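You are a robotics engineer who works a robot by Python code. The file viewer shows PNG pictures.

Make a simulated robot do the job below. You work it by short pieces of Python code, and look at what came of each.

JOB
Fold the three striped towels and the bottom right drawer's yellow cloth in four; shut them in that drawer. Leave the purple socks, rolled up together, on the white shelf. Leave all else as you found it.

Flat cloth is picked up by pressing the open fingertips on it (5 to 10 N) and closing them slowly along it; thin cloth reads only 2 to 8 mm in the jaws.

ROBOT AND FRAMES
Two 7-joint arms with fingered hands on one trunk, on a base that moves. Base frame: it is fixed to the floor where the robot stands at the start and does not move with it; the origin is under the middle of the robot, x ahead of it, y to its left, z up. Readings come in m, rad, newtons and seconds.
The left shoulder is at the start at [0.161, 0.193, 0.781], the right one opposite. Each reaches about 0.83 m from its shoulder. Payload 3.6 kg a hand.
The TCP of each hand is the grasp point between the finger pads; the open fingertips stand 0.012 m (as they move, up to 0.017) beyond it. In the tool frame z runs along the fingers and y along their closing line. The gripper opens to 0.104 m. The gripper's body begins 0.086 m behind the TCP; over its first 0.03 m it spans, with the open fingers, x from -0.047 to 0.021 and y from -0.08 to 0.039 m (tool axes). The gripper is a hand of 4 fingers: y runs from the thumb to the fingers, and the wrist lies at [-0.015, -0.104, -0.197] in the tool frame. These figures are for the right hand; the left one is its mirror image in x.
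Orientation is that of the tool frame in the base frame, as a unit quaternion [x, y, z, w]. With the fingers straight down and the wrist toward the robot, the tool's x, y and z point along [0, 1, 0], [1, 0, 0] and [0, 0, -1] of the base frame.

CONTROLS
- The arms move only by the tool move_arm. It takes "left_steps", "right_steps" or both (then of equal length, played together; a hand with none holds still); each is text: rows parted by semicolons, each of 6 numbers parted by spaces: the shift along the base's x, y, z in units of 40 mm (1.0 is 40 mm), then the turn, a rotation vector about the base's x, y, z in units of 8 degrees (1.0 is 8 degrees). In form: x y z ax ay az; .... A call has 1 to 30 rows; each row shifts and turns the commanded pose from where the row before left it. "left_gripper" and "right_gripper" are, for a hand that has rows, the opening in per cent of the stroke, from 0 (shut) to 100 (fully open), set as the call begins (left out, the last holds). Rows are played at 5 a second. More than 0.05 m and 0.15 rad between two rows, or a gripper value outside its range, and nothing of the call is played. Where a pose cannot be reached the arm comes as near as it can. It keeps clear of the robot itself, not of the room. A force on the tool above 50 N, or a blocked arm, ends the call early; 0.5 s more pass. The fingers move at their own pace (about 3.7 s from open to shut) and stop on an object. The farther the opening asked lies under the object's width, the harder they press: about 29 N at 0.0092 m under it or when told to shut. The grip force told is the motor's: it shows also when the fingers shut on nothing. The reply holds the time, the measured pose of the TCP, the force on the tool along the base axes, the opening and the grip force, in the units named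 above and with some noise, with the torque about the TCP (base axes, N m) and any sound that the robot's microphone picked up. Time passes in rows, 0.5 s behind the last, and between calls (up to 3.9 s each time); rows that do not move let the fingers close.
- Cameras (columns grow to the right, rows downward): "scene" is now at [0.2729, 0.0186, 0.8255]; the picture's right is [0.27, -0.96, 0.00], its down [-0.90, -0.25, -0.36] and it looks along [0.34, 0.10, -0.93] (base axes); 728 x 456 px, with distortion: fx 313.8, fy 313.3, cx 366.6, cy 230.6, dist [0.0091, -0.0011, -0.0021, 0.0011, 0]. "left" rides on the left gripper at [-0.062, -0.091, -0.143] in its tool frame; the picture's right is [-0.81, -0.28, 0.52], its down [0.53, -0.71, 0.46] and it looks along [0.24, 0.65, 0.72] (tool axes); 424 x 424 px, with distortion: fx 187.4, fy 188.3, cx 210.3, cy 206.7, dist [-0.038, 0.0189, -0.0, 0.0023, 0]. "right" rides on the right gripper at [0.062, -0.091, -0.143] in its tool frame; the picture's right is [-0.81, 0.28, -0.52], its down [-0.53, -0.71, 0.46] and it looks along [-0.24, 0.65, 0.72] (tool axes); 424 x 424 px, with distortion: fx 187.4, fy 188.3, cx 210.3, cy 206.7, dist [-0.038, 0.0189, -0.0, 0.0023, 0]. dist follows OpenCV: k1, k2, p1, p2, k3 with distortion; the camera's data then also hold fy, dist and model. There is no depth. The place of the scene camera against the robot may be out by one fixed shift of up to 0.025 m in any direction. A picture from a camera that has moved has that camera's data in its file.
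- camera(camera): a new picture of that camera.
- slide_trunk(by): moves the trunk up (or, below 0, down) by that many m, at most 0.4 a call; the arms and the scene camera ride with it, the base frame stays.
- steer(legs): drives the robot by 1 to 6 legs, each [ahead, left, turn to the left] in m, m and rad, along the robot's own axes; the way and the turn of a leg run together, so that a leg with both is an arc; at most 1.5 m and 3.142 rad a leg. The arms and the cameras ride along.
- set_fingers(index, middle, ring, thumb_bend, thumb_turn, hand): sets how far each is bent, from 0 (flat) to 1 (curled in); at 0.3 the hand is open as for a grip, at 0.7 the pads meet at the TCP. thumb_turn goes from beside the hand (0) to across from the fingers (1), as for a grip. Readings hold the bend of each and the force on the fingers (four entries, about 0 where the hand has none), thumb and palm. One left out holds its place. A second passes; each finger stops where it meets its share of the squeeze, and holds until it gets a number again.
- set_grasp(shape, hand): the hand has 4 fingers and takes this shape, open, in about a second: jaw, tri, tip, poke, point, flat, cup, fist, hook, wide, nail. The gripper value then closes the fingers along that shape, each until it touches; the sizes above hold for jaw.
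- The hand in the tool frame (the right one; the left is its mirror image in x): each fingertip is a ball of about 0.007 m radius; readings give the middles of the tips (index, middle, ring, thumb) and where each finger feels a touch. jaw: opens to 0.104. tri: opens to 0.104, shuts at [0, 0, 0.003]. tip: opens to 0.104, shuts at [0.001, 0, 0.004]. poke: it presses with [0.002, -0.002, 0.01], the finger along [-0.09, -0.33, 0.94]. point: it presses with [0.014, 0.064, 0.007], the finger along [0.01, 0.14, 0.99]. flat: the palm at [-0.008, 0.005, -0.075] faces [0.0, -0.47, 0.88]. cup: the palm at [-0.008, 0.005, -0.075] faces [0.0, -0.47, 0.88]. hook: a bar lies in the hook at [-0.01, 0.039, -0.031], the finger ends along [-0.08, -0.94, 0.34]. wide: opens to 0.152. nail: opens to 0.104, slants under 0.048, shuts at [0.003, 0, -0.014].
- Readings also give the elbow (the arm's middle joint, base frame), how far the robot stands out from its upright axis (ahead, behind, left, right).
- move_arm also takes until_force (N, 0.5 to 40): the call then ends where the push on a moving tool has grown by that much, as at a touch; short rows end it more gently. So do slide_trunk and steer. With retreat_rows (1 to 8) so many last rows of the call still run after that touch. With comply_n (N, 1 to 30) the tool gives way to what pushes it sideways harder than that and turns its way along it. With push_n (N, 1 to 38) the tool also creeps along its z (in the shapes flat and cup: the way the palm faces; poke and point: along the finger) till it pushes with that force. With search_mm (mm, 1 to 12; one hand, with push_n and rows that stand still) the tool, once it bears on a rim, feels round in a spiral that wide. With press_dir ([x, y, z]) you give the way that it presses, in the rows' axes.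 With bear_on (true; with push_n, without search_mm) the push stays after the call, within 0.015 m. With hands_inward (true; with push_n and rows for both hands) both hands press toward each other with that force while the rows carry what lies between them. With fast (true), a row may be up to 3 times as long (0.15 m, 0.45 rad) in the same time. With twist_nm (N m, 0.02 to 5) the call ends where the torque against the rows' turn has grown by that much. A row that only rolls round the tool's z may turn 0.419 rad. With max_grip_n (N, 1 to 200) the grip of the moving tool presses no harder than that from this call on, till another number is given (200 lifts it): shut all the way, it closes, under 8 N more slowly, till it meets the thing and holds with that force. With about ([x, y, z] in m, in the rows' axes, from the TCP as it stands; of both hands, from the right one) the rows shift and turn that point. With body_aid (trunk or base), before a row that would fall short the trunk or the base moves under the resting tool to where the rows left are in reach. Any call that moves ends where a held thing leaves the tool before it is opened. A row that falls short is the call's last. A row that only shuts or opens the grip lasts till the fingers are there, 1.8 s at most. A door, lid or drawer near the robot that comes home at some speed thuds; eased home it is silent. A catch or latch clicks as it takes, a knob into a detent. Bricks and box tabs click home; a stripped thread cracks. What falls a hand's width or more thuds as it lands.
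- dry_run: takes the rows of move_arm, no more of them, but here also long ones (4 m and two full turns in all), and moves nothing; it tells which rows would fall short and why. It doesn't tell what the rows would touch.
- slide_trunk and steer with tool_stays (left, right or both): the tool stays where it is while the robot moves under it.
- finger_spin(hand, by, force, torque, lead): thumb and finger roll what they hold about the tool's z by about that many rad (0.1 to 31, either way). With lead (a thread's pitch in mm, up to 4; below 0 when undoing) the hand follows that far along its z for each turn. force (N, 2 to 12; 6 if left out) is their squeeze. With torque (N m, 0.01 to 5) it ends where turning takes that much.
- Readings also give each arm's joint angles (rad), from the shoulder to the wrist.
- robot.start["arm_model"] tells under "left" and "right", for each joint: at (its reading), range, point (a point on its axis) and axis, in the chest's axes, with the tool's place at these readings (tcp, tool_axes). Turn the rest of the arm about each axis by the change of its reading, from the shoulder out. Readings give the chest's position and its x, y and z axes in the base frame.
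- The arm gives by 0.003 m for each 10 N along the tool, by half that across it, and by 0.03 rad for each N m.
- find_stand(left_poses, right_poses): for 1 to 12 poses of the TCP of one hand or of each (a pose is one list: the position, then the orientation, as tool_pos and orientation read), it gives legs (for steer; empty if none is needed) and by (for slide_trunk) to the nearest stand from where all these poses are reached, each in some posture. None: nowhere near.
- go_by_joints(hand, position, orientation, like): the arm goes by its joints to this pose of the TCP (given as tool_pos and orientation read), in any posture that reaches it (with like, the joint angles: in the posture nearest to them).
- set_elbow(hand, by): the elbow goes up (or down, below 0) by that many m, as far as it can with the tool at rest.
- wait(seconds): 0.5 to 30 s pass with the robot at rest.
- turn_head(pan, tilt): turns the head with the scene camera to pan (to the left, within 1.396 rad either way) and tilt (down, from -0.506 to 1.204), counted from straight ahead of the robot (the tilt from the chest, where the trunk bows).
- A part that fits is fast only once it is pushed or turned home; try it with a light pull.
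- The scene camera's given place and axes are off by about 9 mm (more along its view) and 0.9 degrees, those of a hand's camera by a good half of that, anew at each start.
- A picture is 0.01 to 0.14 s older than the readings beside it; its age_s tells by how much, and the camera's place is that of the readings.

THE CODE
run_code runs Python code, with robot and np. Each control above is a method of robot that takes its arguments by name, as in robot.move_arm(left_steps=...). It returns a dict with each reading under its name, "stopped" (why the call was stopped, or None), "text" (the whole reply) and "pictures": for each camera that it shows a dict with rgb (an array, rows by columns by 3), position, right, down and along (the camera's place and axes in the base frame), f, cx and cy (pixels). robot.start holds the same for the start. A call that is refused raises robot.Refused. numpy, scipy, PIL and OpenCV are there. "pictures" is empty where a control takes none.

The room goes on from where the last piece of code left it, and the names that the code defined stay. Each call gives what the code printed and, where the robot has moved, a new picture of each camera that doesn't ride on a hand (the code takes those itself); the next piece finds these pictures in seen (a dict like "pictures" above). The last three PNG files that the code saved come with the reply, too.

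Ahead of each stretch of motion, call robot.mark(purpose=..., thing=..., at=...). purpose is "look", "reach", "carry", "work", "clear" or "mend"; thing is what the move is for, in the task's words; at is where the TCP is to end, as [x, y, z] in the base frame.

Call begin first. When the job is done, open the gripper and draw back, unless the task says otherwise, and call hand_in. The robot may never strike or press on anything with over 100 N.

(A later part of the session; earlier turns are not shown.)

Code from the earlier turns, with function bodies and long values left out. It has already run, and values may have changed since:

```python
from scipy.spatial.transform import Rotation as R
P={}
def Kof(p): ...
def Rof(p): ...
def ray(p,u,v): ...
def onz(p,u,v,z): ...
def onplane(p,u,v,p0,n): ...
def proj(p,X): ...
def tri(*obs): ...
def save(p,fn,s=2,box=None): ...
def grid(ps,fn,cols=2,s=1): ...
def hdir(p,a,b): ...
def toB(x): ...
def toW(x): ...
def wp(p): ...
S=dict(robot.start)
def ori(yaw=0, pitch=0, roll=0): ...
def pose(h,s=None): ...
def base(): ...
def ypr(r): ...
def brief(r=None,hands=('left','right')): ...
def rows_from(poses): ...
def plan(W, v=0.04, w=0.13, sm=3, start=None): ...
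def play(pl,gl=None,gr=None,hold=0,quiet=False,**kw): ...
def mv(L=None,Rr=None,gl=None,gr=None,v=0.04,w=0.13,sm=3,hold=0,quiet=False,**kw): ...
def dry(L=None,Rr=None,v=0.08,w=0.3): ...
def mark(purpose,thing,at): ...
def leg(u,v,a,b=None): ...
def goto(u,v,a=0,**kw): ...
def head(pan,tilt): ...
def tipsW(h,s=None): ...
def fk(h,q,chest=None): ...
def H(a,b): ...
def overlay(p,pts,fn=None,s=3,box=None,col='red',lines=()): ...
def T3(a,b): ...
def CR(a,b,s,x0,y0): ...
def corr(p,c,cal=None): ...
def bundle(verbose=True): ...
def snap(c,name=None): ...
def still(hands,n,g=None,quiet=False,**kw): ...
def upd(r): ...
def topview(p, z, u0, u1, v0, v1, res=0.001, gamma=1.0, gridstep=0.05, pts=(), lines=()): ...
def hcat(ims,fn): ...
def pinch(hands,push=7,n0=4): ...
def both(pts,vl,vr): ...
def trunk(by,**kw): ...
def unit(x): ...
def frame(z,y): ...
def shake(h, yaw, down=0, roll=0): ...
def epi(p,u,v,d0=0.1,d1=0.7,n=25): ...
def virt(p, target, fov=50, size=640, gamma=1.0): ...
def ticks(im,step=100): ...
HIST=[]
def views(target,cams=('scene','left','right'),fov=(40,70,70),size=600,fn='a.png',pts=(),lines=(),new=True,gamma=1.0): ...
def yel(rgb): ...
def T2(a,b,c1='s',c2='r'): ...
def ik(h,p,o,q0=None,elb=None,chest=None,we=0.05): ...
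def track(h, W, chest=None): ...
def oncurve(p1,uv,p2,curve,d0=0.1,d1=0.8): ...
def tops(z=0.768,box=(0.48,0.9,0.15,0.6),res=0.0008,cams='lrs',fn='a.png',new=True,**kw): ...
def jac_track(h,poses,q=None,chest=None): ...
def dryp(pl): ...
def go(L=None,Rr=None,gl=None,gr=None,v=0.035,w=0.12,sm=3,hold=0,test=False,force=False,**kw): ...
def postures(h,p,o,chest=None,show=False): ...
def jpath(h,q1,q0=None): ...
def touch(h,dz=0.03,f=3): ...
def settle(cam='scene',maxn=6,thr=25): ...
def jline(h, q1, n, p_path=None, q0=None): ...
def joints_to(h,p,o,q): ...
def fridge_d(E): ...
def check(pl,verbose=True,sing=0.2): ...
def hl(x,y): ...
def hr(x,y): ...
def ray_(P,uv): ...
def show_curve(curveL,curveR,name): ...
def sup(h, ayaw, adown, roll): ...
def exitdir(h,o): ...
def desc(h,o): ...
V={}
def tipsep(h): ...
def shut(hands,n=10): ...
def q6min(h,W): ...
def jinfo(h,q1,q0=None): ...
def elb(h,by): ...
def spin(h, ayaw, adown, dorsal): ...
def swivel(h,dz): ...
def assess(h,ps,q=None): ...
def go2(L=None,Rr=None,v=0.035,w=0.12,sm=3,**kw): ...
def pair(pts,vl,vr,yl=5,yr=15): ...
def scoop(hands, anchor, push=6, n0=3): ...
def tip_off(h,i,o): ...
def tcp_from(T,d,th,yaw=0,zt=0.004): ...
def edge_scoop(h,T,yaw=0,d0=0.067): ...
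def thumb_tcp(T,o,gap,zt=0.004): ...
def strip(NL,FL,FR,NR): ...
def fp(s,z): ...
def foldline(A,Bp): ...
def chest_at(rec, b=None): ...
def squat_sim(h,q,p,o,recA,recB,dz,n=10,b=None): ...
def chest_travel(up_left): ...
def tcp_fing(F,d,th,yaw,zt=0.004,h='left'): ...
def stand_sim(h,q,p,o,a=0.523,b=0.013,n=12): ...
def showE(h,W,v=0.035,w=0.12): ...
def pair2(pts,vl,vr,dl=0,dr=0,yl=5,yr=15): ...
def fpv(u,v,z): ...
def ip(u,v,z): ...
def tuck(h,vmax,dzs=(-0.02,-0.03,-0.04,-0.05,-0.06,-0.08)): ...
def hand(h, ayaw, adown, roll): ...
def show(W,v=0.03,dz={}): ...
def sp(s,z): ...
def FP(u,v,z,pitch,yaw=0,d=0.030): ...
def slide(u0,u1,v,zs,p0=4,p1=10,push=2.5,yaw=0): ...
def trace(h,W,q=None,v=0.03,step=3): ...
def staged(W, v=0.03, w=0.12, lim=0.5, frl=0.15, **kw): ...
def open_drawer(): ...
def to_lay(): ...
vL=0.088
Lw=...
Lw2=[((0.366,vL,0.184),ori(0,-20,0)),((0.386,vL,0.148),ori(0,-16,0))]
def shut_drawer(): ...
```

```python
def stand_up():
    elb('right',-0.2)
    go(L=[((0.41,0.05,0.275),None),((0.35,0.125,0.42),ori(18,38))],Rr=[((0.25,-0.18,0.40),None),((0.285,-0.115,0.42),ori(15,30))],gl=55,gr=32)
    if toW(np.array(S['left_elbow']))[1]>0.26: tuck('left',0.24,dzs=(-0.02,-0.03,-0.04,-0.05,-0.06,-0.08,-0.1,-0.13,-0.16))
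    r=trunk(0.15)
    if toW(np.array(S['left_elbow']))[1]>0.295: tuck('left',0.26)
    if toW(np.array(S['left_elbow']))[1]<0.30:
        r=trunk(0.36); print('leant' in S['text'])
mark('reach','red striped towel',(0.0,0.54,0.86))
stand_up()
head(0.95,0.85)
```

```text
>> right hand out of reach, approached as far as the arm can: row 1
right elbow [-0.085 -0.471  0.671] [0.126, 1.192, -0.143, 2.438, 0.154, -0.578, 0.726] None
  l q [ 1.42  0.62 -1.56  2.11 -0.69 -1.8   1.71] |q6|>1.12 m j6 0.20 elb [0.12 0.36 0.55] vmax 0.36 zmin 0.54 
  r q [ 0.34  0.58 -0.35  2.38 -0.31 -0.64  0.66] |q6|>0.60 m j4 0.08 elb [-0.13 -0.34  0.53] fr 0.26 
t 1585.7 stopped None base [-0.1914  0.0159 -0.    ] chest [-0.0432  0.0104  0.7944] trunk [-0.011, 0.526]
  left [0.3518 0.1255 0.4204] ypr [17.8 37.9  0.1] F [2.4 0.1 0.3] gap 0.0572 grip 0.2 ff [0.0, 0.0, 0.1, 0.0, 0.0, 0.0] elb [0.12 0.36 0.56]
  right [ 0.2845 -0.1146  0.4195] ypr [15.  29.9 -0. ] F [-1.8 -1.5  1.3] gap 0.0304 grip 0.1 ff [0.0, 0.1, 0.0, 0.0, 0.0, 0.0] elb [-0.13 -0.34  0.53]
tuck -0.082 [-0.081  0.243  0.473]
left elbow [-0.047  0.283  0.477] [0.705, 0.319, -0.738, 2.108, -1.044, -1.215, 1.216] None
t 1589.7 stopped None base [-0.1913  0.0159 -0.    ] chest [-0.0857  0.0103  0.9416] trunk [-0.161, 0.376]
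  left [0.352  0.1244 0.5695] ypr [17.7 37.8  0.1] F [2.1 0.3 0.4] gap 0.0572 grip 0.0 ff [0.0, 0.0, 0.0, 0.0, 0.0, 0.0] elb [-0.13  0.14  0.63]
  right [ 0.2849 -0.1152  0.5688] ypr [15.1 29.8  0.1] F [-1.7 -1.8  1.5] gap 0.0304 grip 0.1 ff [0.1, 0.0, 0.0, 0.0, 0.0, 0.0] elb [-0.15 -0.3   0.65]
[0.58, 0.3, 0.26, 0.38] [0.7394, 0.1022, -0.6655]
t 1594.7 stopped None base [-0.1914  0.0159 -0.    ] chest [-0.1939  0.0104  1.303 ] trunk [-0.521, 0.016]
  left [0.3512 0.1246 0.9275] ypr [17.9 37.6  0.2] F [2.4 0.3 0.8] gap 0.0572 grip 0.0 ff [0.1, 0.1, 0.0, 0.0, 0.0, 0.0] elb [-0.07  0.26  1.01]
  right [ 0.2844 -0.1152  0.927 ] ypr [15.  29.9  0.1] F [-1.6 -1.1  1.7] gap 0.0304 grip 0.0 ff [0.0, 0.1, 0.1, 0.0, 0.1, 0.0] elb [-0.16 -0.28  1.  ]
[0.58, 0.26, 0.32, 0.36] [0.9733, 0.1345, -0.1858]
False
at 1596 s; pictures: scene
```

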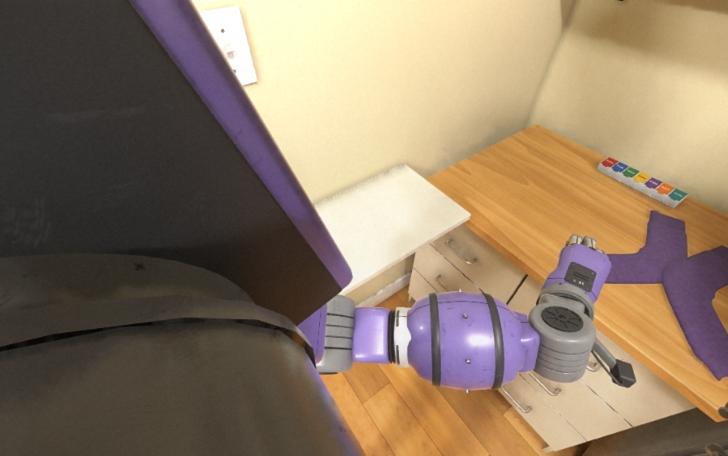

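```python
W=[((0.25,0.33,0.965),ori(45,25,0)),((0.055,0.47,0.94),ori(78,8,0))]
if go2(L=W,test=True):
    go2(L=W,gl=55)
    print('leant' in S['text'])
    views([-0.04,0.56,0.82],cams=('scene','left'),fov=(30,70),size=760)
```

```text
l q [-0.25  0.48  0.35  2.32 -0.19 -1.75  1.23] |q6|>1.12 m j4 0.20 elb [-0.27  0.36  1.04] vmax 0.36 zmin 1.01 
test True True
  l q [-0.25  0.48  0.35  2.32 -0.19 -1.75  1.23] |q6|>1.12 m j4 0.20 elb [-0.27  0.36  1.04] vmax 0.36 zmin 1.01 
t 1600.0 stopped None base [-0.1914  0.0159 -0.    ] chest [-0.1936  0.0103  1.3028] trunk [-0.521, 0.016]
  left [0.0551 0.4696 0.9409] ypr [78.2  8.  -0.2] F [ 1.1  0.7 -0.3] gap 0.0572 grip 0.1 ff [0.1, 0.0, 0.1, 0.0, 0.1, 0.0] elb [-0.26  0.35  1.04]
False
at 1600 s; pictures: scene, a.png
```

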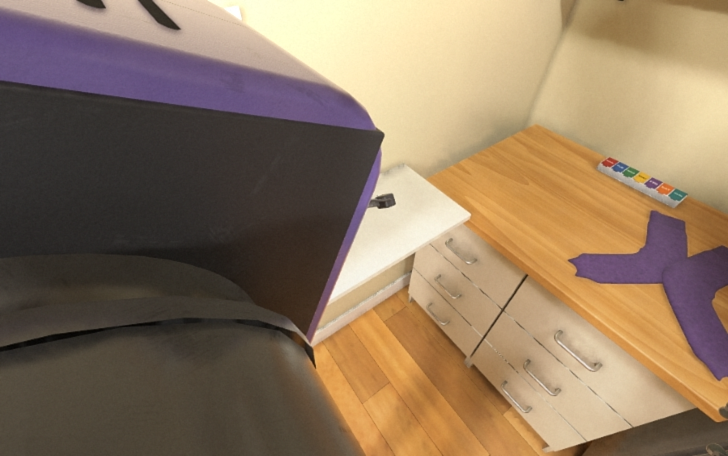

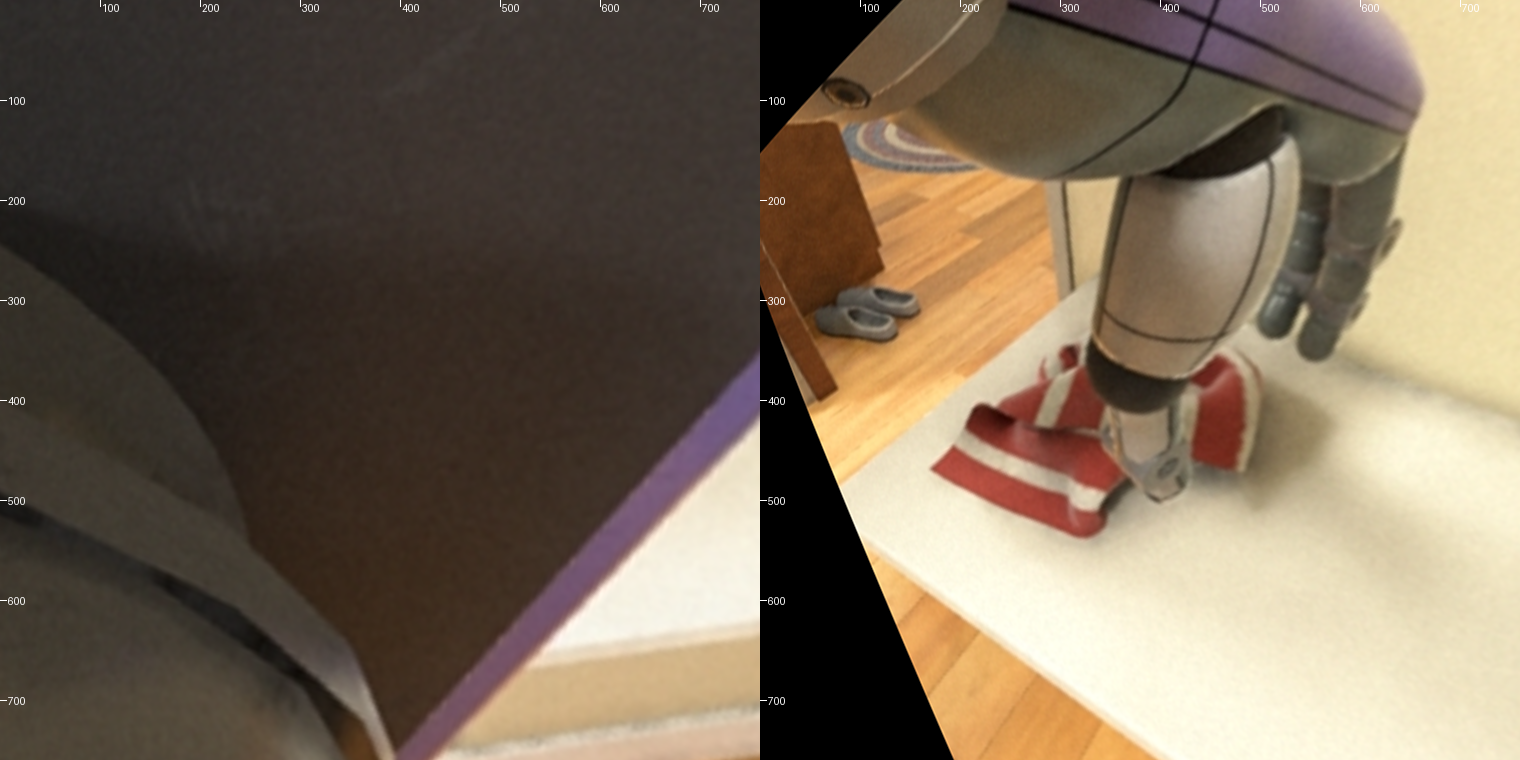

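```python
for px in [(171,468),(207,430),(222,405),(325,537),(345,520),(480,472),(460,350),(300,350)]: print(px,np.round(onz(V['l'],*px,0.806),3))
cands=[]
for i,p_ in enumerate(HIST):
    X=np.array([[-0.05,0.54,0.82]]); 
    try: q=proj(p_,X)[0]
    except Exception: continue
    d=(X[0]-p_['position']); H,Wd=p_['rgb'].shape[:2]
    if d@p_['along']>0.3*np.linalg.norm(d) and 25<q[0]<Wd-25 and 25<q[1]<H-25:
        c=p_['rgb'][int(q[1])-6:int(q[1])+6,int(q[0])-6:int(q[0])+6].reshape(-1,3).astype(int)
        red=((c[:,0]>c[:,1]*1.7)&(c[:,0]>70)).mean()
        if red>0.15: cands.append((i,round(p_['S']['t']),np.round(p_['position'],2).tolist(),round(red,2)))
print(cands)
tops(0.806,box=(-0.22,0.10,0.38,0.68),res=0.0005,cams='l',fn='b.png',new=False)
```

```text
(171, 468) [-0.112  0.445  0.806]
(207, 430) [-0.115  0.477  0.806]
(222, 405) [-0.122  0.498  0.806]
(325, 537) [-0.009  0.456  0.806]
(345, 520) [-0.006  0.47   0.806]
(480, 472) [0.043 0.538 0.806]
(460, 350) [-0.014  0.629  0.806]
(300, 350) [-0.113  0.568  0.806]
[(426, 1027, [0.11, 0.32, 1.03], np.float64(0.18)), (428, 1029, [0.16, 0.4, 0.97], np.float64(0.59)), (429, 1034, [0.17, 0.42, 0.95], np.float64(0.58)), (430, 1037, [-0.05, 0.05, 1.39], np.float64(0.22)), (431, 1037, [0.17, 0.39, 1.06], np.float64(0.17)), (439, 1065, [0.8, 0.23, 1.33], np.float64(0.28))]
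at 1600 s; pictures: b.png
```

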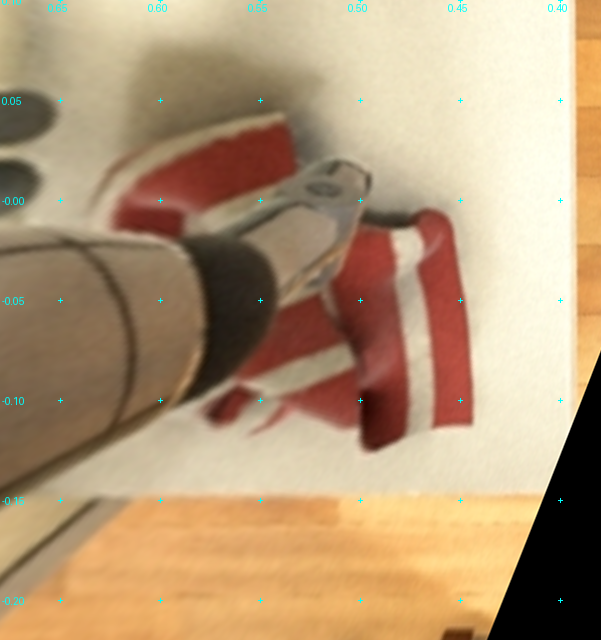

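```python
ims=[]
for nm,i in (('a',426),('b',428),('c',431),('d',430)):
    V[nm]=virt(HIST[i],(-0.04,0.53,0.82),45 if i!=430 else 24,480,0.8); ims.append(ticks(overlay(V[nm],(),None,1,lines=())))
hcat(ims,'a.png')
```

```text
at 1600 s; pictures: a.png
```

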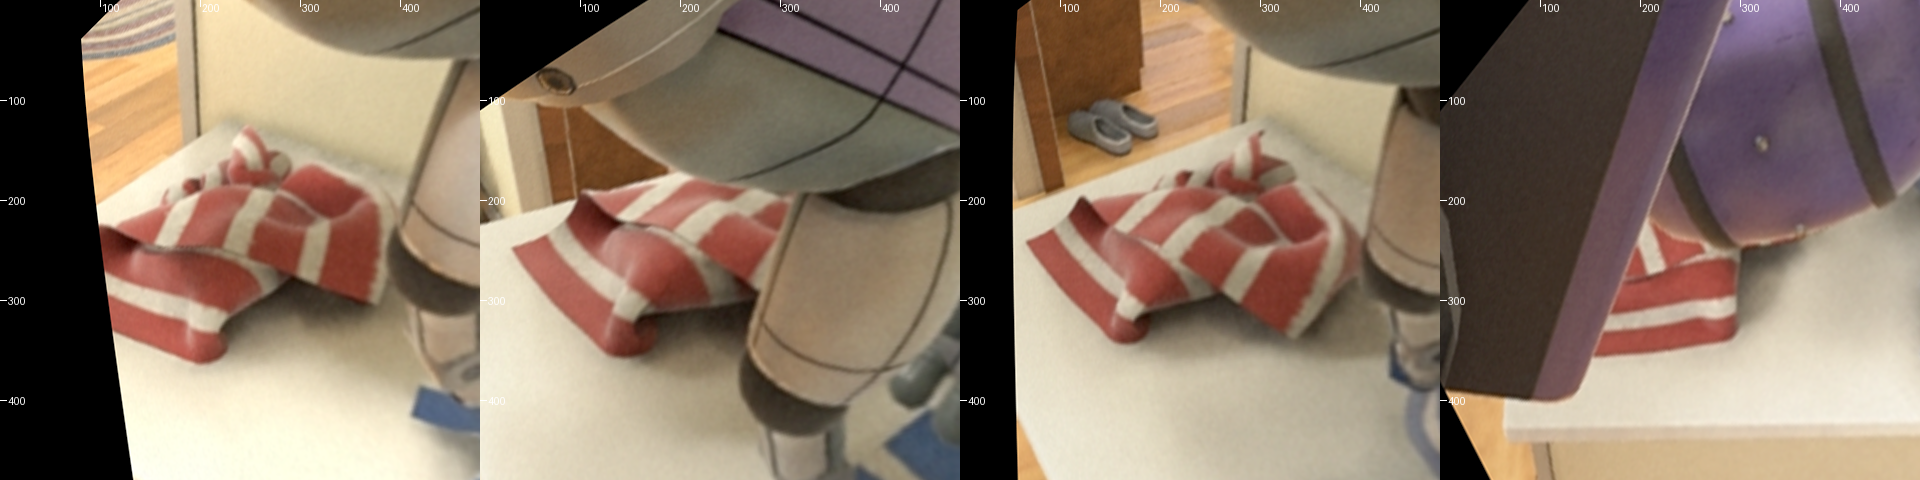

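```python
oB=ori(88,4,0); G=np.array([-0.03,0.466,0.865])
mark('reach','red striped towel',(-0.03,0.466,0.815))
W=[(G+[0.01,0,0.03],ori(85,6,0)),(G,oB)]
print(go(L=W+[(G-[0,0,0.055],oB)],test=True))
go2(L=W,gl=44,v=0.02)
print(np.round(tipsW('left'),3).tolist())
views([-0.03,0.48,0.815],cams=('left',),fov=(60,),size=700,pts=[np.r_[x[:2],0.81] for x in tipsW('left')])
```

```text
l q [-0.45  0.25  0.34  2.08 -0.31 -1.4   1.45] |q6|>1.40 m j4 0.18 elb [-0.33  0.29  1.04] vmax 0.35 zmin 1.04 
test True True
True
  l q [-0.47  0.28  0.41  2.26 -0.24 -1.55  1.37] |q6|>1.55 m j4 0.18 elb [-0.33  0.3   1.05] vmax 0.35 zmin 1.04 
t 1602.0 stopped None base [-0.1914  0.0159 -0.    ] chest [-0.1937  0.0104  1.3028] trunk [-0.521, 0.016]
  left [-0.0302  0.4664  0.8642] ypr [87.8  3.9  0.2] F [ 0.6  0.7 -0.2] gap 0.0458 grip 0.1 ff [0.1, 0.0, 0.0, 0.0, 0.0, 0.0] elb [-0.33  0.3   1.05]
[[-0.023, 0.496, 0.862], [-0.04, 0.497, 0.862], [-0.056, 0.499, 0.866], [-0.032, 0.436, 0.86]]
at 1602 s; pictures: scene, a.png
```

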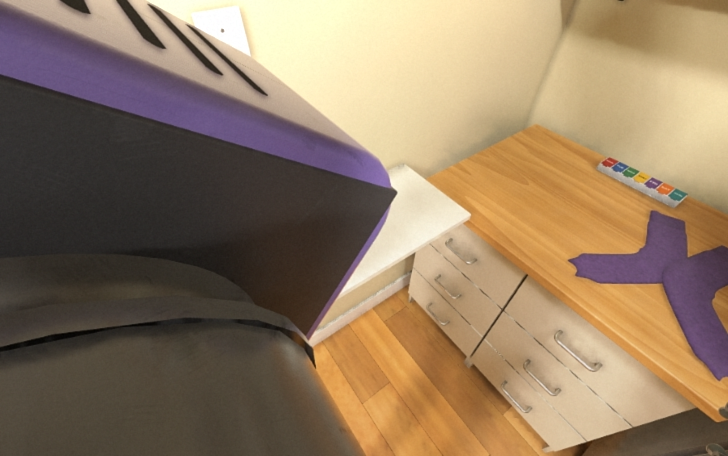

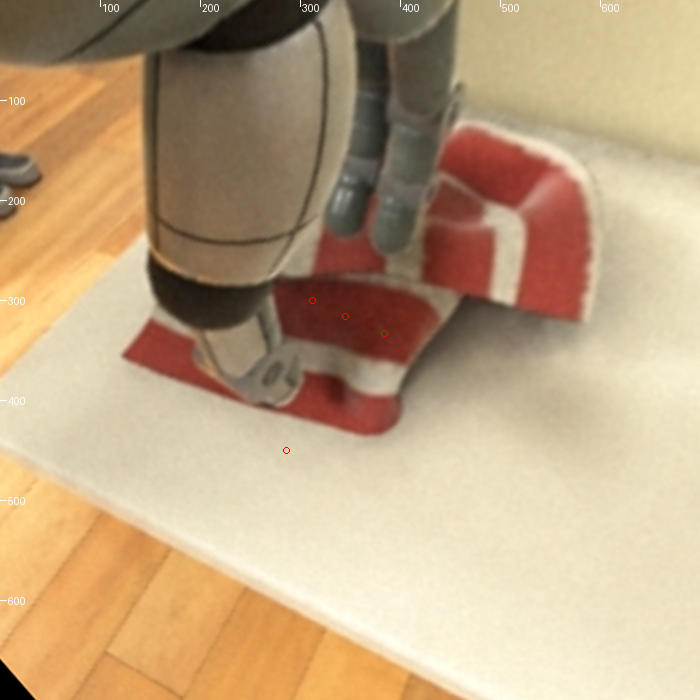

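```python
oB=ori(88,1,0)
go(L=[(G+[-0.002,0.003,-0.03],oB)],v=0.01,sm=2)
play(plan({'left':[(G+[-0.002,0.004,-0.058],oB)]},0.004,0.1,1),until_force=2,quiet=True)
scoop(['left'],{'left':'fingers'},push=5,n0=2)
mark('carry','red striped towel',(0.73,0.285,1.26))
p,o=pose('left')
go(L=[(p+[0.003,0,0.06],oB),(p+[0.03,-0.005,0.14],ori(80,4,0))],v=[0.012,0.02])
print(tipsep('left'))
views(pose('left')[0]-[0.01,-0.02,0.06],cams=('left',),fov=(80,),size=700)
```

```text
l q [-0.46  0.28  0.41  2.16 -0.19 -1.47  1.39] |q6|>1.47 m j4 0.28 elb [-0.33  0.3   1.05] vmax 0.30 zmin 1.05 
t 1603.2 stopped None base [-0.1914  0.0159 -0.    ] chest [-0.1937  0.0105  1.3028] trunk [-0.521, 0.016]
  left [-0.0314  0.4691  0.8353] ypr [88.1  1.1  0.1] F [ 1.   0.6 -0.4] gap 0.0458 grip 0.1 ff [0.0, 0.0, 0.1, 0.0, 0.0, 0.0] elb [-0.33  0.3   1.04]
t 1606.1 stopped None base [-0.1914  0.0159 -0.    ] chest [-0.1934  0.01    1.3025] trunk [-0.52, 0.016]
  left [-0.0319  0.4703  0.8136] ypr [88.1  1.4 -0.1] F [1.  0.4 4.8] gap 0.046 grip 0.1 ff [0.0, 0.0, 0.0, 0.1, 0.0, 0.0] elb [-0.33  0.3   1.04]
t 1609.1 stopped None base [-0.1914  0.0159 -0.    ] chest [-0.1934  0.01    1.3024] trunk [-0.52, 0.016]
  left [-0.0311  0.4932  0.814 ] ypr [88.2  1.3 -0.2] F [0.7 0.  4. ] gap 0.0 grip 29.1 ff [0.0, 0.0, 0.0, 0.0, 0.1, 0.0] elb [-0.33  0.31  1.05]
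  tipsep left [0.0099 0.0092 0.0081]
[[-0.025, 0.493, 0.811], [-0.044, 0.493, 0.813], [-0.057, 0.492, 0.814], [-0.034, 0.484, 0.812]]
  l q [-0.44  0.47  0.58  2.41  0.02 -1.73  1.22] |q6|>1.39 m j4 0.10 elb [-0.31  0.36  1.07] vmax 0.36 zmin 1.05 
t 1612.2 stopped None base [-0.1914  0.0159 -0.    ] chest [-0.1932  0.0105  1.3023] trunk [-0.52, 0.016]
  left [-0.0015  0.4881  0.9522] ypr [80.1  3.8  0.1] F [ 0.7  0.4 -0.7] gap 0.0 grip 28.7 ff [0.0, 0.0, 0.1, 0.1, 0.0, 0.0] elb [-0.31  0.36  1.06]
[0.0061 0.0113 0.0081]
at 1613 s; pictures: scene, a.png
```

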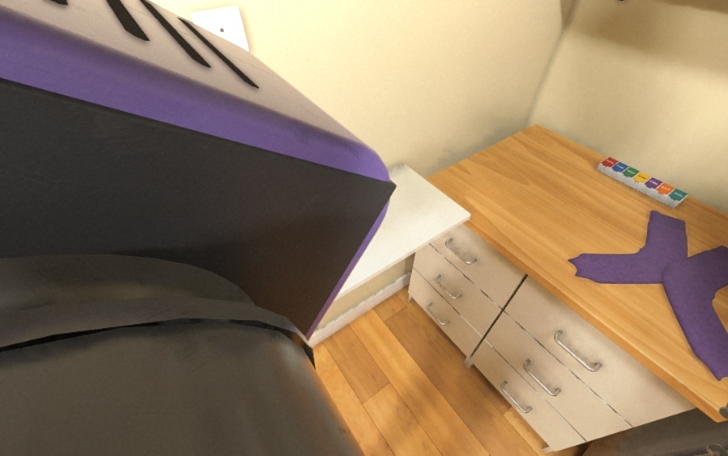

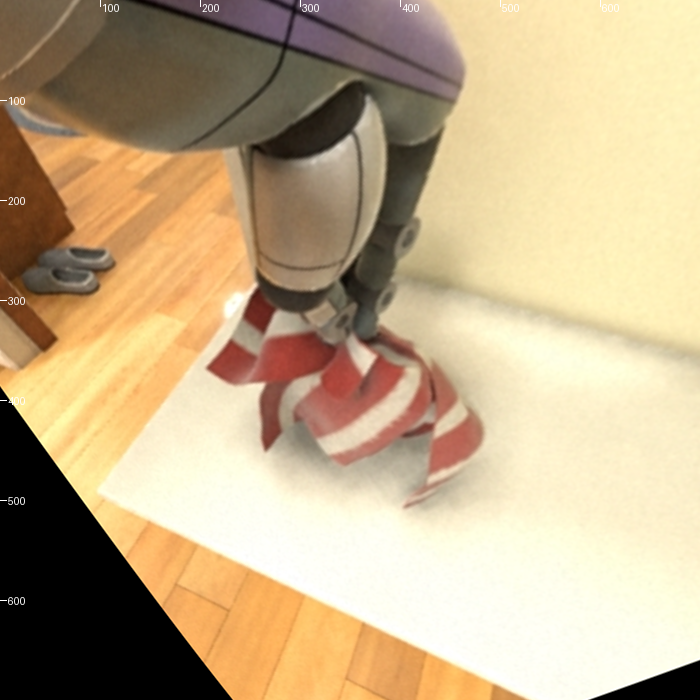

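```python
Lw=[((0.13,0.50,1.08),ori(55,12,0)),((0.29,0.42,1.22),ori(18,22,0)),((0.36,0.125,1.27),ori(-30,30,0))]
Rw=[((0.285,-0.11,0.935),ori(22,28,0)),((0.29,-0.07,0.955),hand('right',45,25,30)),((0.30,-0.03,0.98),shake('right',86,-10,0))]
show({'left':Lw,'right':Rw})
go2(L=Lw,Rr=Rw,v=0.028,gr=32)
print(tipsep('left'),'leant' in S['text'])
if 'leant' not in S['text']:
    goto(0.184,0.165,0.0); print('leant' in S['text']); head(0.15,0.85)
    settle(maxn=4,thr=200)
    views((0.73,0.27,1.09),fov=(55,90,85),size=620,gamma=0.8)
```

```text
left {'vmax': 0.49, 'fr': 0.51, 'q6': 1.26, 'err': 0.0, 'q': [1.21, 0.65, -0.48, 1.93, 0.93, -1.26, 0.3], 'e': [0.06, 0.38, 1.19]}
right {'vmax': -0.25, 'fr': 0.19, 'q6': 0.55, 'err': 0.0, 'q': [0.35, 0.22, -0.21, 1.3, 2.19, -0.76, -0.27], 'e': [-0.1, -0.25, 1.0]}
dist 0.334 0.668
  l q [ 1.21  0.65 -0.48  1.93  0.93 -1.26  0.3 ] |q6|>1.26 m j4 0.09 elb [0.06 0.38 1.19] vmax 0.49 zmin 1.07 
  r q [ 0.35  0.22 -0.21  1.3   2.19 -0.76 -0.26] |q6|>0.56 m j4 0.52 elb [-0.1  -0.25  1.  ] fr 0.19 
t 1618.9 stopped None base [-0.1914  0.0159 -0.    ] chest [-0.1932  0.0104  1.3024] trunk [-0.52, 0.016]
  left [0.3603 0.1249 1.2697] ypr [-30.2  29.9   0.1] F [ 1.  -0.3 -1. ] gap 0.0 grip 28.9 ff [0.0, 0.0, 0.0, 0.1, 0.0, 0.1] elb [0.06 0.38 1.18]
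  right [ 0.3001 -0.0297  0.9793] ypr [ 176.  -179.9   80.1] F [-3.1  5.   0.1] gap 0.0304 grip 0.0 ff [0.1, 0.0, 0.0, 0.0, 0.0, 0.0] elb [-0.1  -0.24  1.  ]
[0.0025 0.0122 0.0072] False
t 1621.6 stopped None base [ 0.1872  0.1563 -0.    ] chest [0.1838 0.1571 1.3024] trunk [-0.52, 0.016]
  left [0.7372 0.2718 1.2701] ypr [-30.2  30.    0.1] F [ 0.9 -0.1 -0.5] gap 0.0 grip 28.8 ff [0.0, 0.1, 0.0, 0.0, 0.0, 0.1] elb [0.44 0.53 1.18]
  right [0.6774 0.1167 0.9797] ypr [175.7 179.7  80.1] F [-2.9  4.6 -0.2] gap 0.0304 grip 0.0 ff [0.0, 0.1, 0.0, 0.0, 0.1, 0.1] elb [ 0.28 -0.09  1.  ]
False
moving px 3275
moving px 646
moving px 151
at 1626 s; pictures: scene, a.png
```

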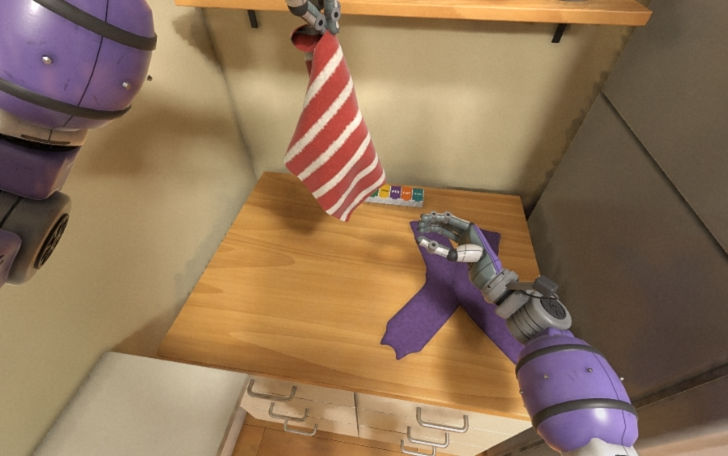

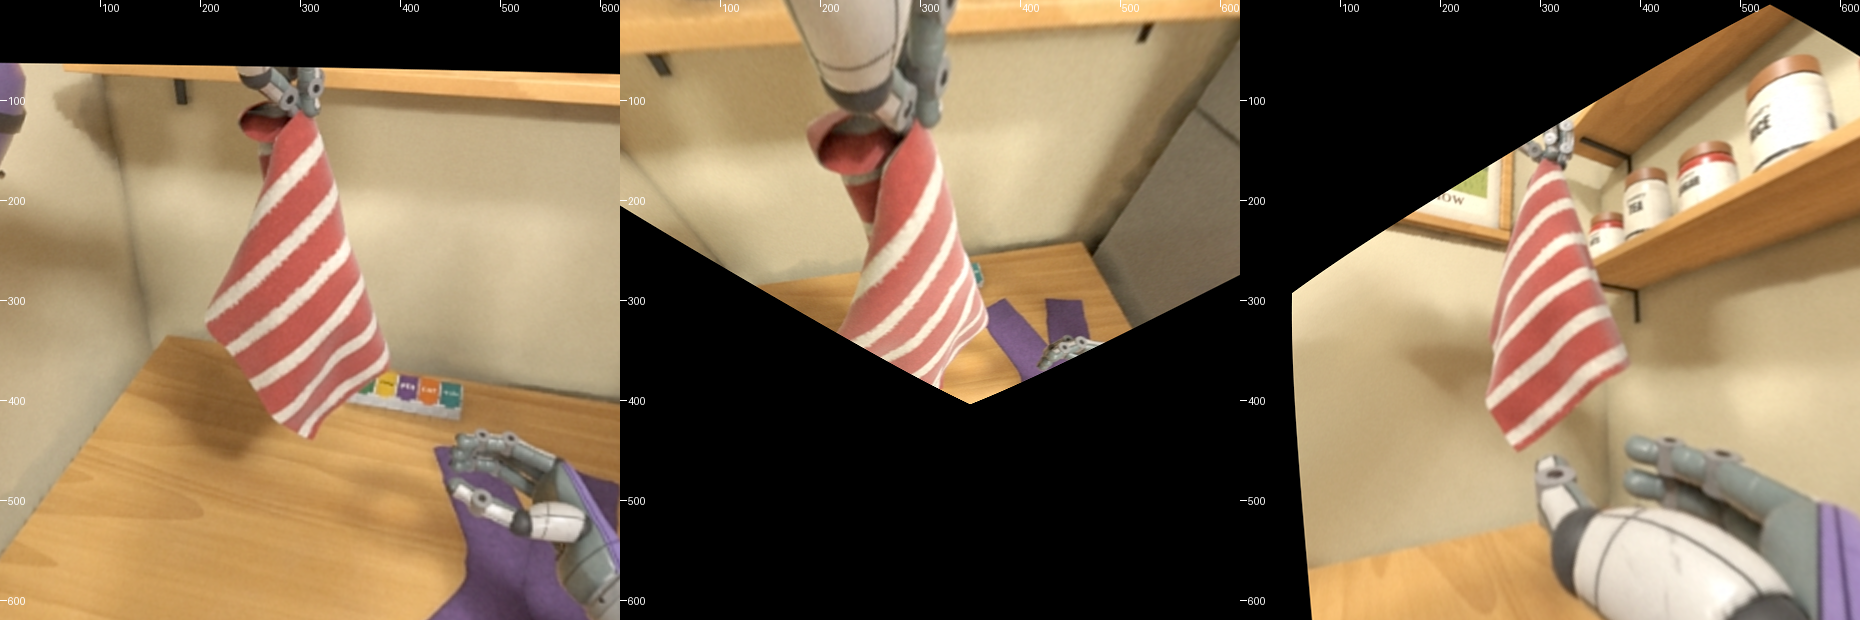

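```python
views((0.70,0.265,1.02),cams=('scene','right'),fov=(24,42),size=700,gamma=0.8)
print(tipsep('left'))
```

```text
[0.0025 0.0122 0.0072]
at 1626 s; pictures: a.png
```

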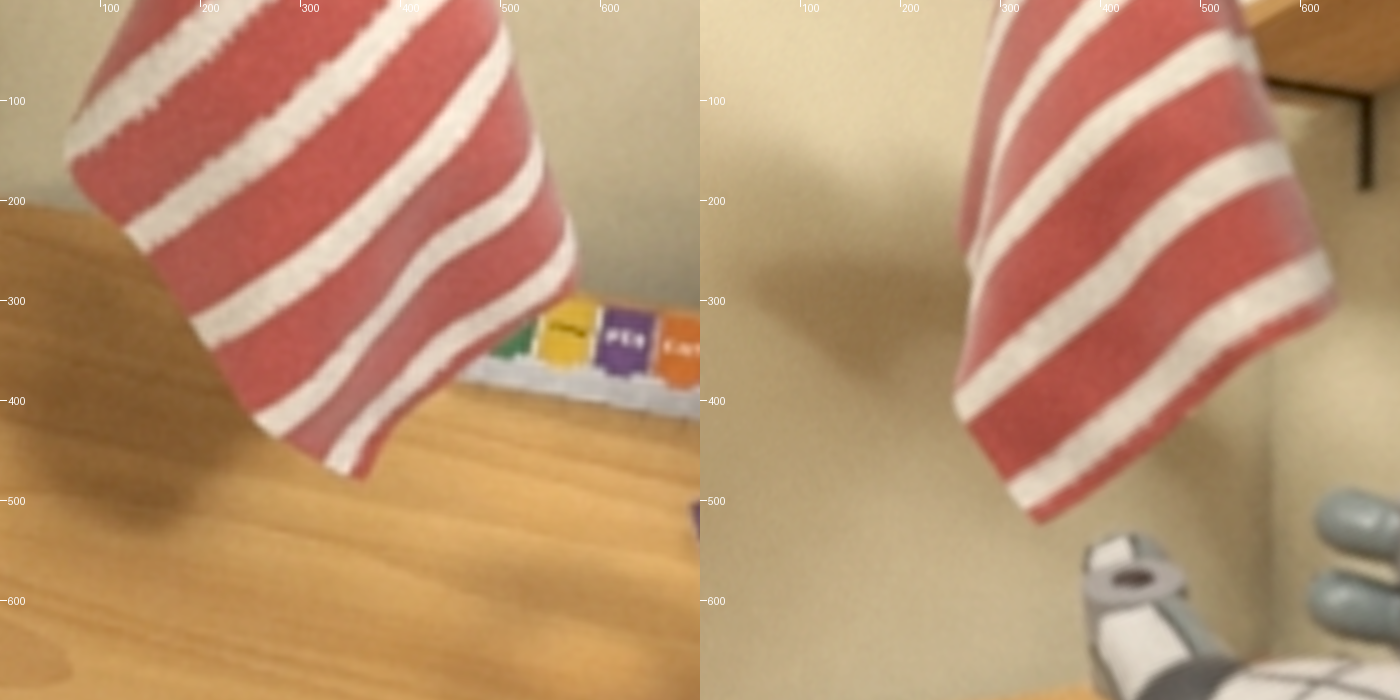

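```python
import inspect
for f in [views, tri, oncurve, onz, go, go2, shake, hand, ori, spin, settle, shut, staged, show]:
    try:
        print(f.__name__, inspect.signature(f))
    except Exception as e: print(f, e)
print(pose('left'), pose('right'))
print(tipsep('left'))
views((0.70,0.265,1.05),cams='sr',fov=50,size=700,fn='v.png',new=True)
```

```text
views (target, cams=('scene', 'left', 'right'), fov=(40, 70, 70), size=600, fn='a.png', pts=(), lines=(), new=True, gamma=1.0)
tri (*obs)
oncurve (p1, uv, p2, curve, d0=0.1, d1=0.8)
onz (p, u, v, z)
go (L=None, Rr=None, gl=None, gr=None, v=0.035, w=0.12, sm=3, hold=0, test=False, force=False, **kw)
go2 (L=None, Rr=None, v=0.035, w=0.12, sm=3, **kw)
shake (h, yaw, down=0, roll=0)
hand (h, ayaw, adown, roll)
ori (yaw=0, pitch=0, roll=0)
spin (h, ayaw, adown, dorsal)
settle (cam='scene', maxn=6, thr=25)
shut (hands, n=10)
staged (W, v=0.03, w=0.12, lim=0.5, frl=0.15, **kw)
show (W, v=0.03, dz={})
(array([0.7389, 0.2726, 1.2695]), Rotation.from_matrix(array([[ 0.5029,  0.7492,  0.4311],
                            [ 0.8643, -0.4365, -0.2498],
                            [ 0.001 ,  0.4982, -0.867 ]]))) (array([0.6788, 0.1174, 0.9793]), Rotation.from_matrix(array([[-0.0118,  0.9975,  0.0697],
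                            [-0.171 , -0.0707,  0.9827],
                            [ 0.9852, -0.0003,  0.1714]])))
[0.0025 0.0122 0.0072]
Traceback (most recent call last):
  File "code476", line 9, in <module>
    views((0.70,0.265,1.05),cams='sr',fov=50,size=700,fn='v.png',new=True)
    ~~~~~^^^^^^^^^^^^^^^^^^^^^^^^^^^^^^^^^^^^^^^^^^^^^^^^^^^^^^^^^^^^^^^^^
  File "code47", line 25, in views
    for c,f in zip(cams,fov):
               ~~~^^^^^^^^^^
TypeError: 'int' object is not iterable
at 1626 s; pictures: none, as the robot has not moved
```

```python
import linecache
views((0.70,0.265,1.07),cams=('scene','right'),fov=(50,80),size=700,fn='v.png',new=True)
print(P['s']['position'],P['r']['position'])
views((0.70,0.265,1.17),cams=('scene','left'),fov=(70,110),size=700,fn='w.png',new=True)
```

```text
[0.3021 0.1637 1.3927] [ 0.576  -0.0255  1.0204]
at 1626 s; pictures: v.png, w.png
```

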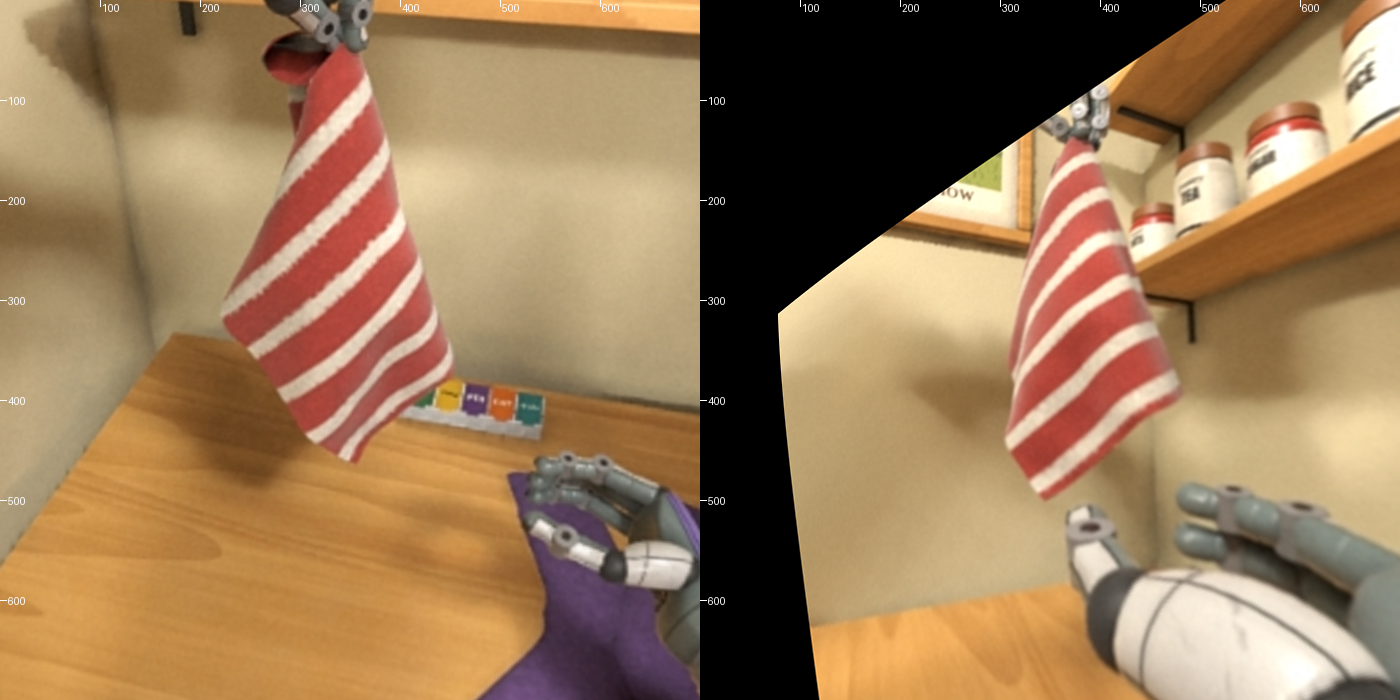

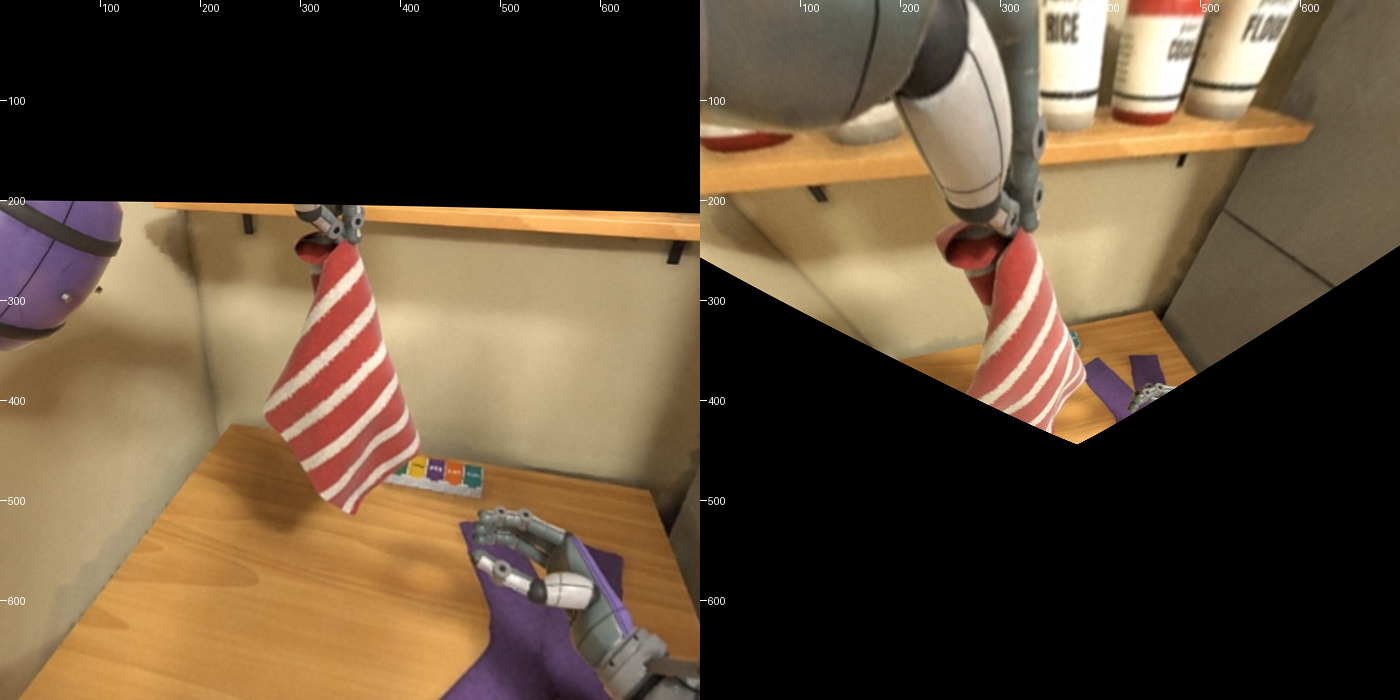

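```python
views((0.70,0.265,1.02),cams=('scene','right'),fov=(28,50),size=700,fn='v.png',new=False)
```

```text
at 1626 s; pictures: v.png
```

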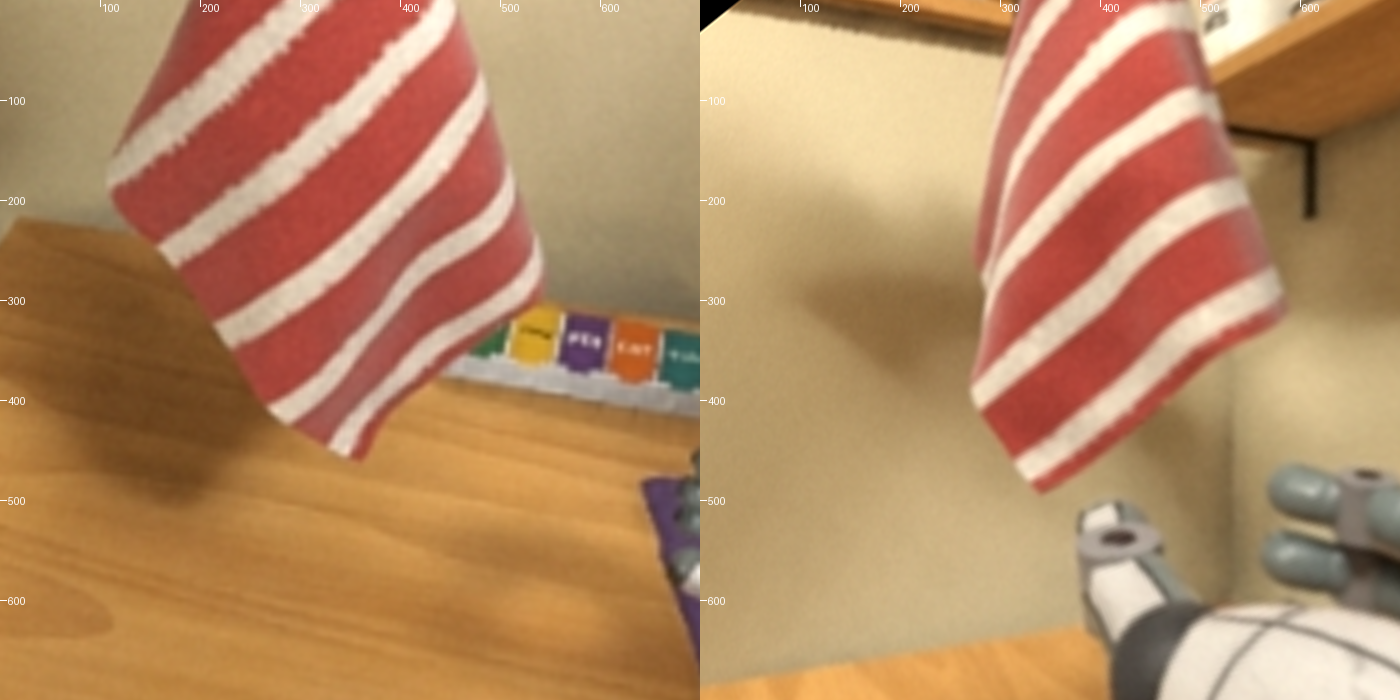

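```python
vs,vr_=V['s'],V['r']
C=tri((vs,362,461),(vr_,339,493));print('corner',C)
A=tri((vs,338,452),(vr_,322,471));print('A',A)
Bb=tri((vs,278,416),(vr_,275,400));print('B',Bb)
Cc=tri((vs,225,335),(vr_,290,305));print('C',Cc)
F=tri((vs,544,298),(vr_,588,318));print('far',F)
edge=[(339,493),(400,450),(450,405),(500,360),(545,338),(588,318)]
for px in [(385,420),(410,395),(450,363),(500,328)]:
    print(px,oncurve(vs,px,vr_,edge))
```

```text
corner (array([0.6937, 0.2585, 0.9622]), [0.0014, 0.0014])
A (array([0.6895, 0.2677, 0.9699]), [0.0011, 0.0011])
B (array([0.6758, 0.2885, 0.9988]), [0.0013, 0.0013])
C (array([0.6842, 0.3081, 1.0376]), [0.0048, 0.0048])
far (array([0.754 , 0.1908, 1.026 ]), [0.0082, 0.0082])
(385, 420) [(array([0.7097, 0.2521, 0.9744]), np.float64(0.8))]
(410, 395) [(array([0.7178, 0.2434, 0.9835]), np.float64(0.7))]
(450, 363) [(array([0.7265, 0.2287, 0.9973]), np.float64(1.1))]
(500, 328) [(array([0.7344, 0.2103, 1.0139]), np.float64(0.8))]
at 1626 s; pictures: none, as the robot has not moved
```

```python
pL,oL=pose('left'); C0=C[0]
for yawL,tgt in [(-55,(0.722,0.235,1.305)),(-62,(0.722,0.23,1.305))]:
    Rz=R.from_euler('z',yawL+30,degrees=True)
    Cp=np.array(tgt)+Rz.apply(C0-pL); print('pred corner',Cp,'plane',130+yawL+30)
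    yr=130+yawL+30-5
    oR=shake('right',yr,-38,0)
    e2=Rz.apply(unit(np.array([0.033,-0.03,0.035]))); e1=Rz.apply(unit(np.array([-0.018,0.03,0.037])))
    G=Cp+0.027*e1+0.027*e2; pre=G-0.075*oR.as_matrix()[:,2]; print(G,pre)
    show({'left':[(tgt,ori(yawL,28))],'right':[(pre,oR)]})
    go2(L=[(tgt,ori(yawL,28))],Rr=[(pre,oR)],test=True)
```

```text
pred corner [0.6751 0.2413 0.9977] plane 105
[0.6814 0.2401 1.034 ] [0.6916 0.1819 0.9878]
left {'vmax': 0.53, 'fr': 0.61, 'q6': 1.26, 'err': 0.0, 'q': [1.36, 0.55, -0.45, 1.67, 1.38, -1.33, -0.15], 'e': [0.47, 0.5, 1.22]}
right {'vmax': -0.01, 'fr': 0.17, 'q6': 0.81, 'err': 0.0, 'q': [0.81, -0.08, -0.11, 0.26, 2.42, -1.43, -0.5], 'e': [0.41, -0.01, 1.06]}
dist 0.322 0.335
  l q [ 1.36  0.55 -0.45  1.67  1.38 -1.33 -0.15] |q6|>1.26 m j4 0.59 elb [0.47 0.5  1.22] vmax 0.53 zmin 1.19 
  r q [ 0.81 -0.08 -0.11  0.26  2.42 -1.43 -0.5 ] |q6|>0.81 m j4 0.23 elb [ 0.41 -0.01  1.06] fr 0.17 
test True True
pred corner [0.6762 0.2419 0.9977] plane 98
[0.6823 0.24   1.034 ] [0.6854 0.181  0.9878]
left {'vmax': 0.53, 'fr': 0.61, 'q6': 1.26, 'err': 0.0, 'q': [1.38, 0.52, -0.45, 1.57, 1.49, -1.36, -0.3], 'e': [0.47, 0.5, 1.22]}
right {'vmax': -0.0, 'fr': 0.17, 'q6': 0.81, 'err': 0.0, 'q': [0.61, -0.09, -0.07, 0.6, 2.43, -1.26, -0.49], 'e': [0.36, -0.0, 1.03]}
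dist 0.322 0.335
  l q [ 1.38  0.52 -0.45  1.57  1.49 -1.36 -0.3 ] |q6|>1.26 m j4 0.60 elb [0.47 0.5  1.22] vmax 0.53 zmin 1.19 
  r q [ 0.61 -0.09 -0.07  0.6   2.43 -1.26 -0.49] |q6|>0.81 m j2 0.31 elb [ 0.36 -0.    1.03] fr 0.17 
test True True
at 1626 s; pictures: scene
```

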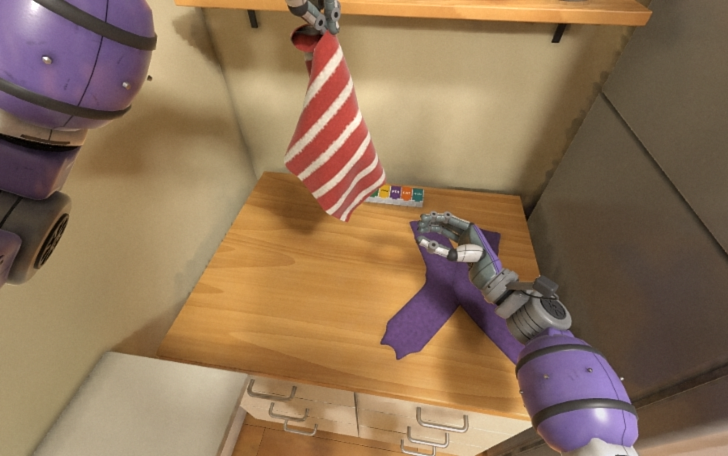

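```python
mark('reach','red towel corner',(0.684,0.16,0.98))
oR=shake('right',93,-38,0)
go2(L=[((0.722,0.222,1.305),ori(-62,28))],Rr=[((0.684,0.162,0.978),oR)],v=0.015,w=0.08)
settle()
print(tipsep('left'),'leant' in S['text'])
views((0.68,0.235,1.04),cams=('scene','right'),fov=(30,60),size=700,fn='v.png',new=True)
```

```text
l q [ 1.39  0.51 -0.46  1.58  1.48 -1.35 -0.29] |q6|>1.26 m j4 0.59 elb [0.47 0.49 1.22] vmax 0.53 zmin 1.19 
  r q [ 0.64 -0.06 -0.06  0.52  2.44 -1.32 -0.51] |q6|>0.80 m j2 0.34 elb [ 0.37 -0.01  1.03] fr 0.17 
t 1628.3 stopped None base [ 0.1877  0.1565 -0.    ] chest [0.1854 0.1578 1.3024] trunk [-0.52, 0.016]
  left [0.7218 0.2217 1.3057] ypr [-62.2  28.3  -0.1] F [ 0.3 -0.1 -1.6] gap 0.0 grip 28.5 ff [0.0, 0.0, 0.1, 0.0, 0.0, 0.2] elb [0.47 0.49 1.22]
  right [0.6841 0.1618 0.9785] ypr [-177.4  179.6   52.2] F [-2.2  6.2 -2.3] gap 0.0304 grip 0.1 ff [0.0, 0.0, 0.1, 0.1, 0.0, 0.0] elb [ 0.37 -0.02  1.03]
moving px 60
moving px 885
moving px 445
moving px 463
moving px 105
moving px 1037
[0.0011 0.011  0.0055] False
at 1633 s; pictures: scene, v.png
```

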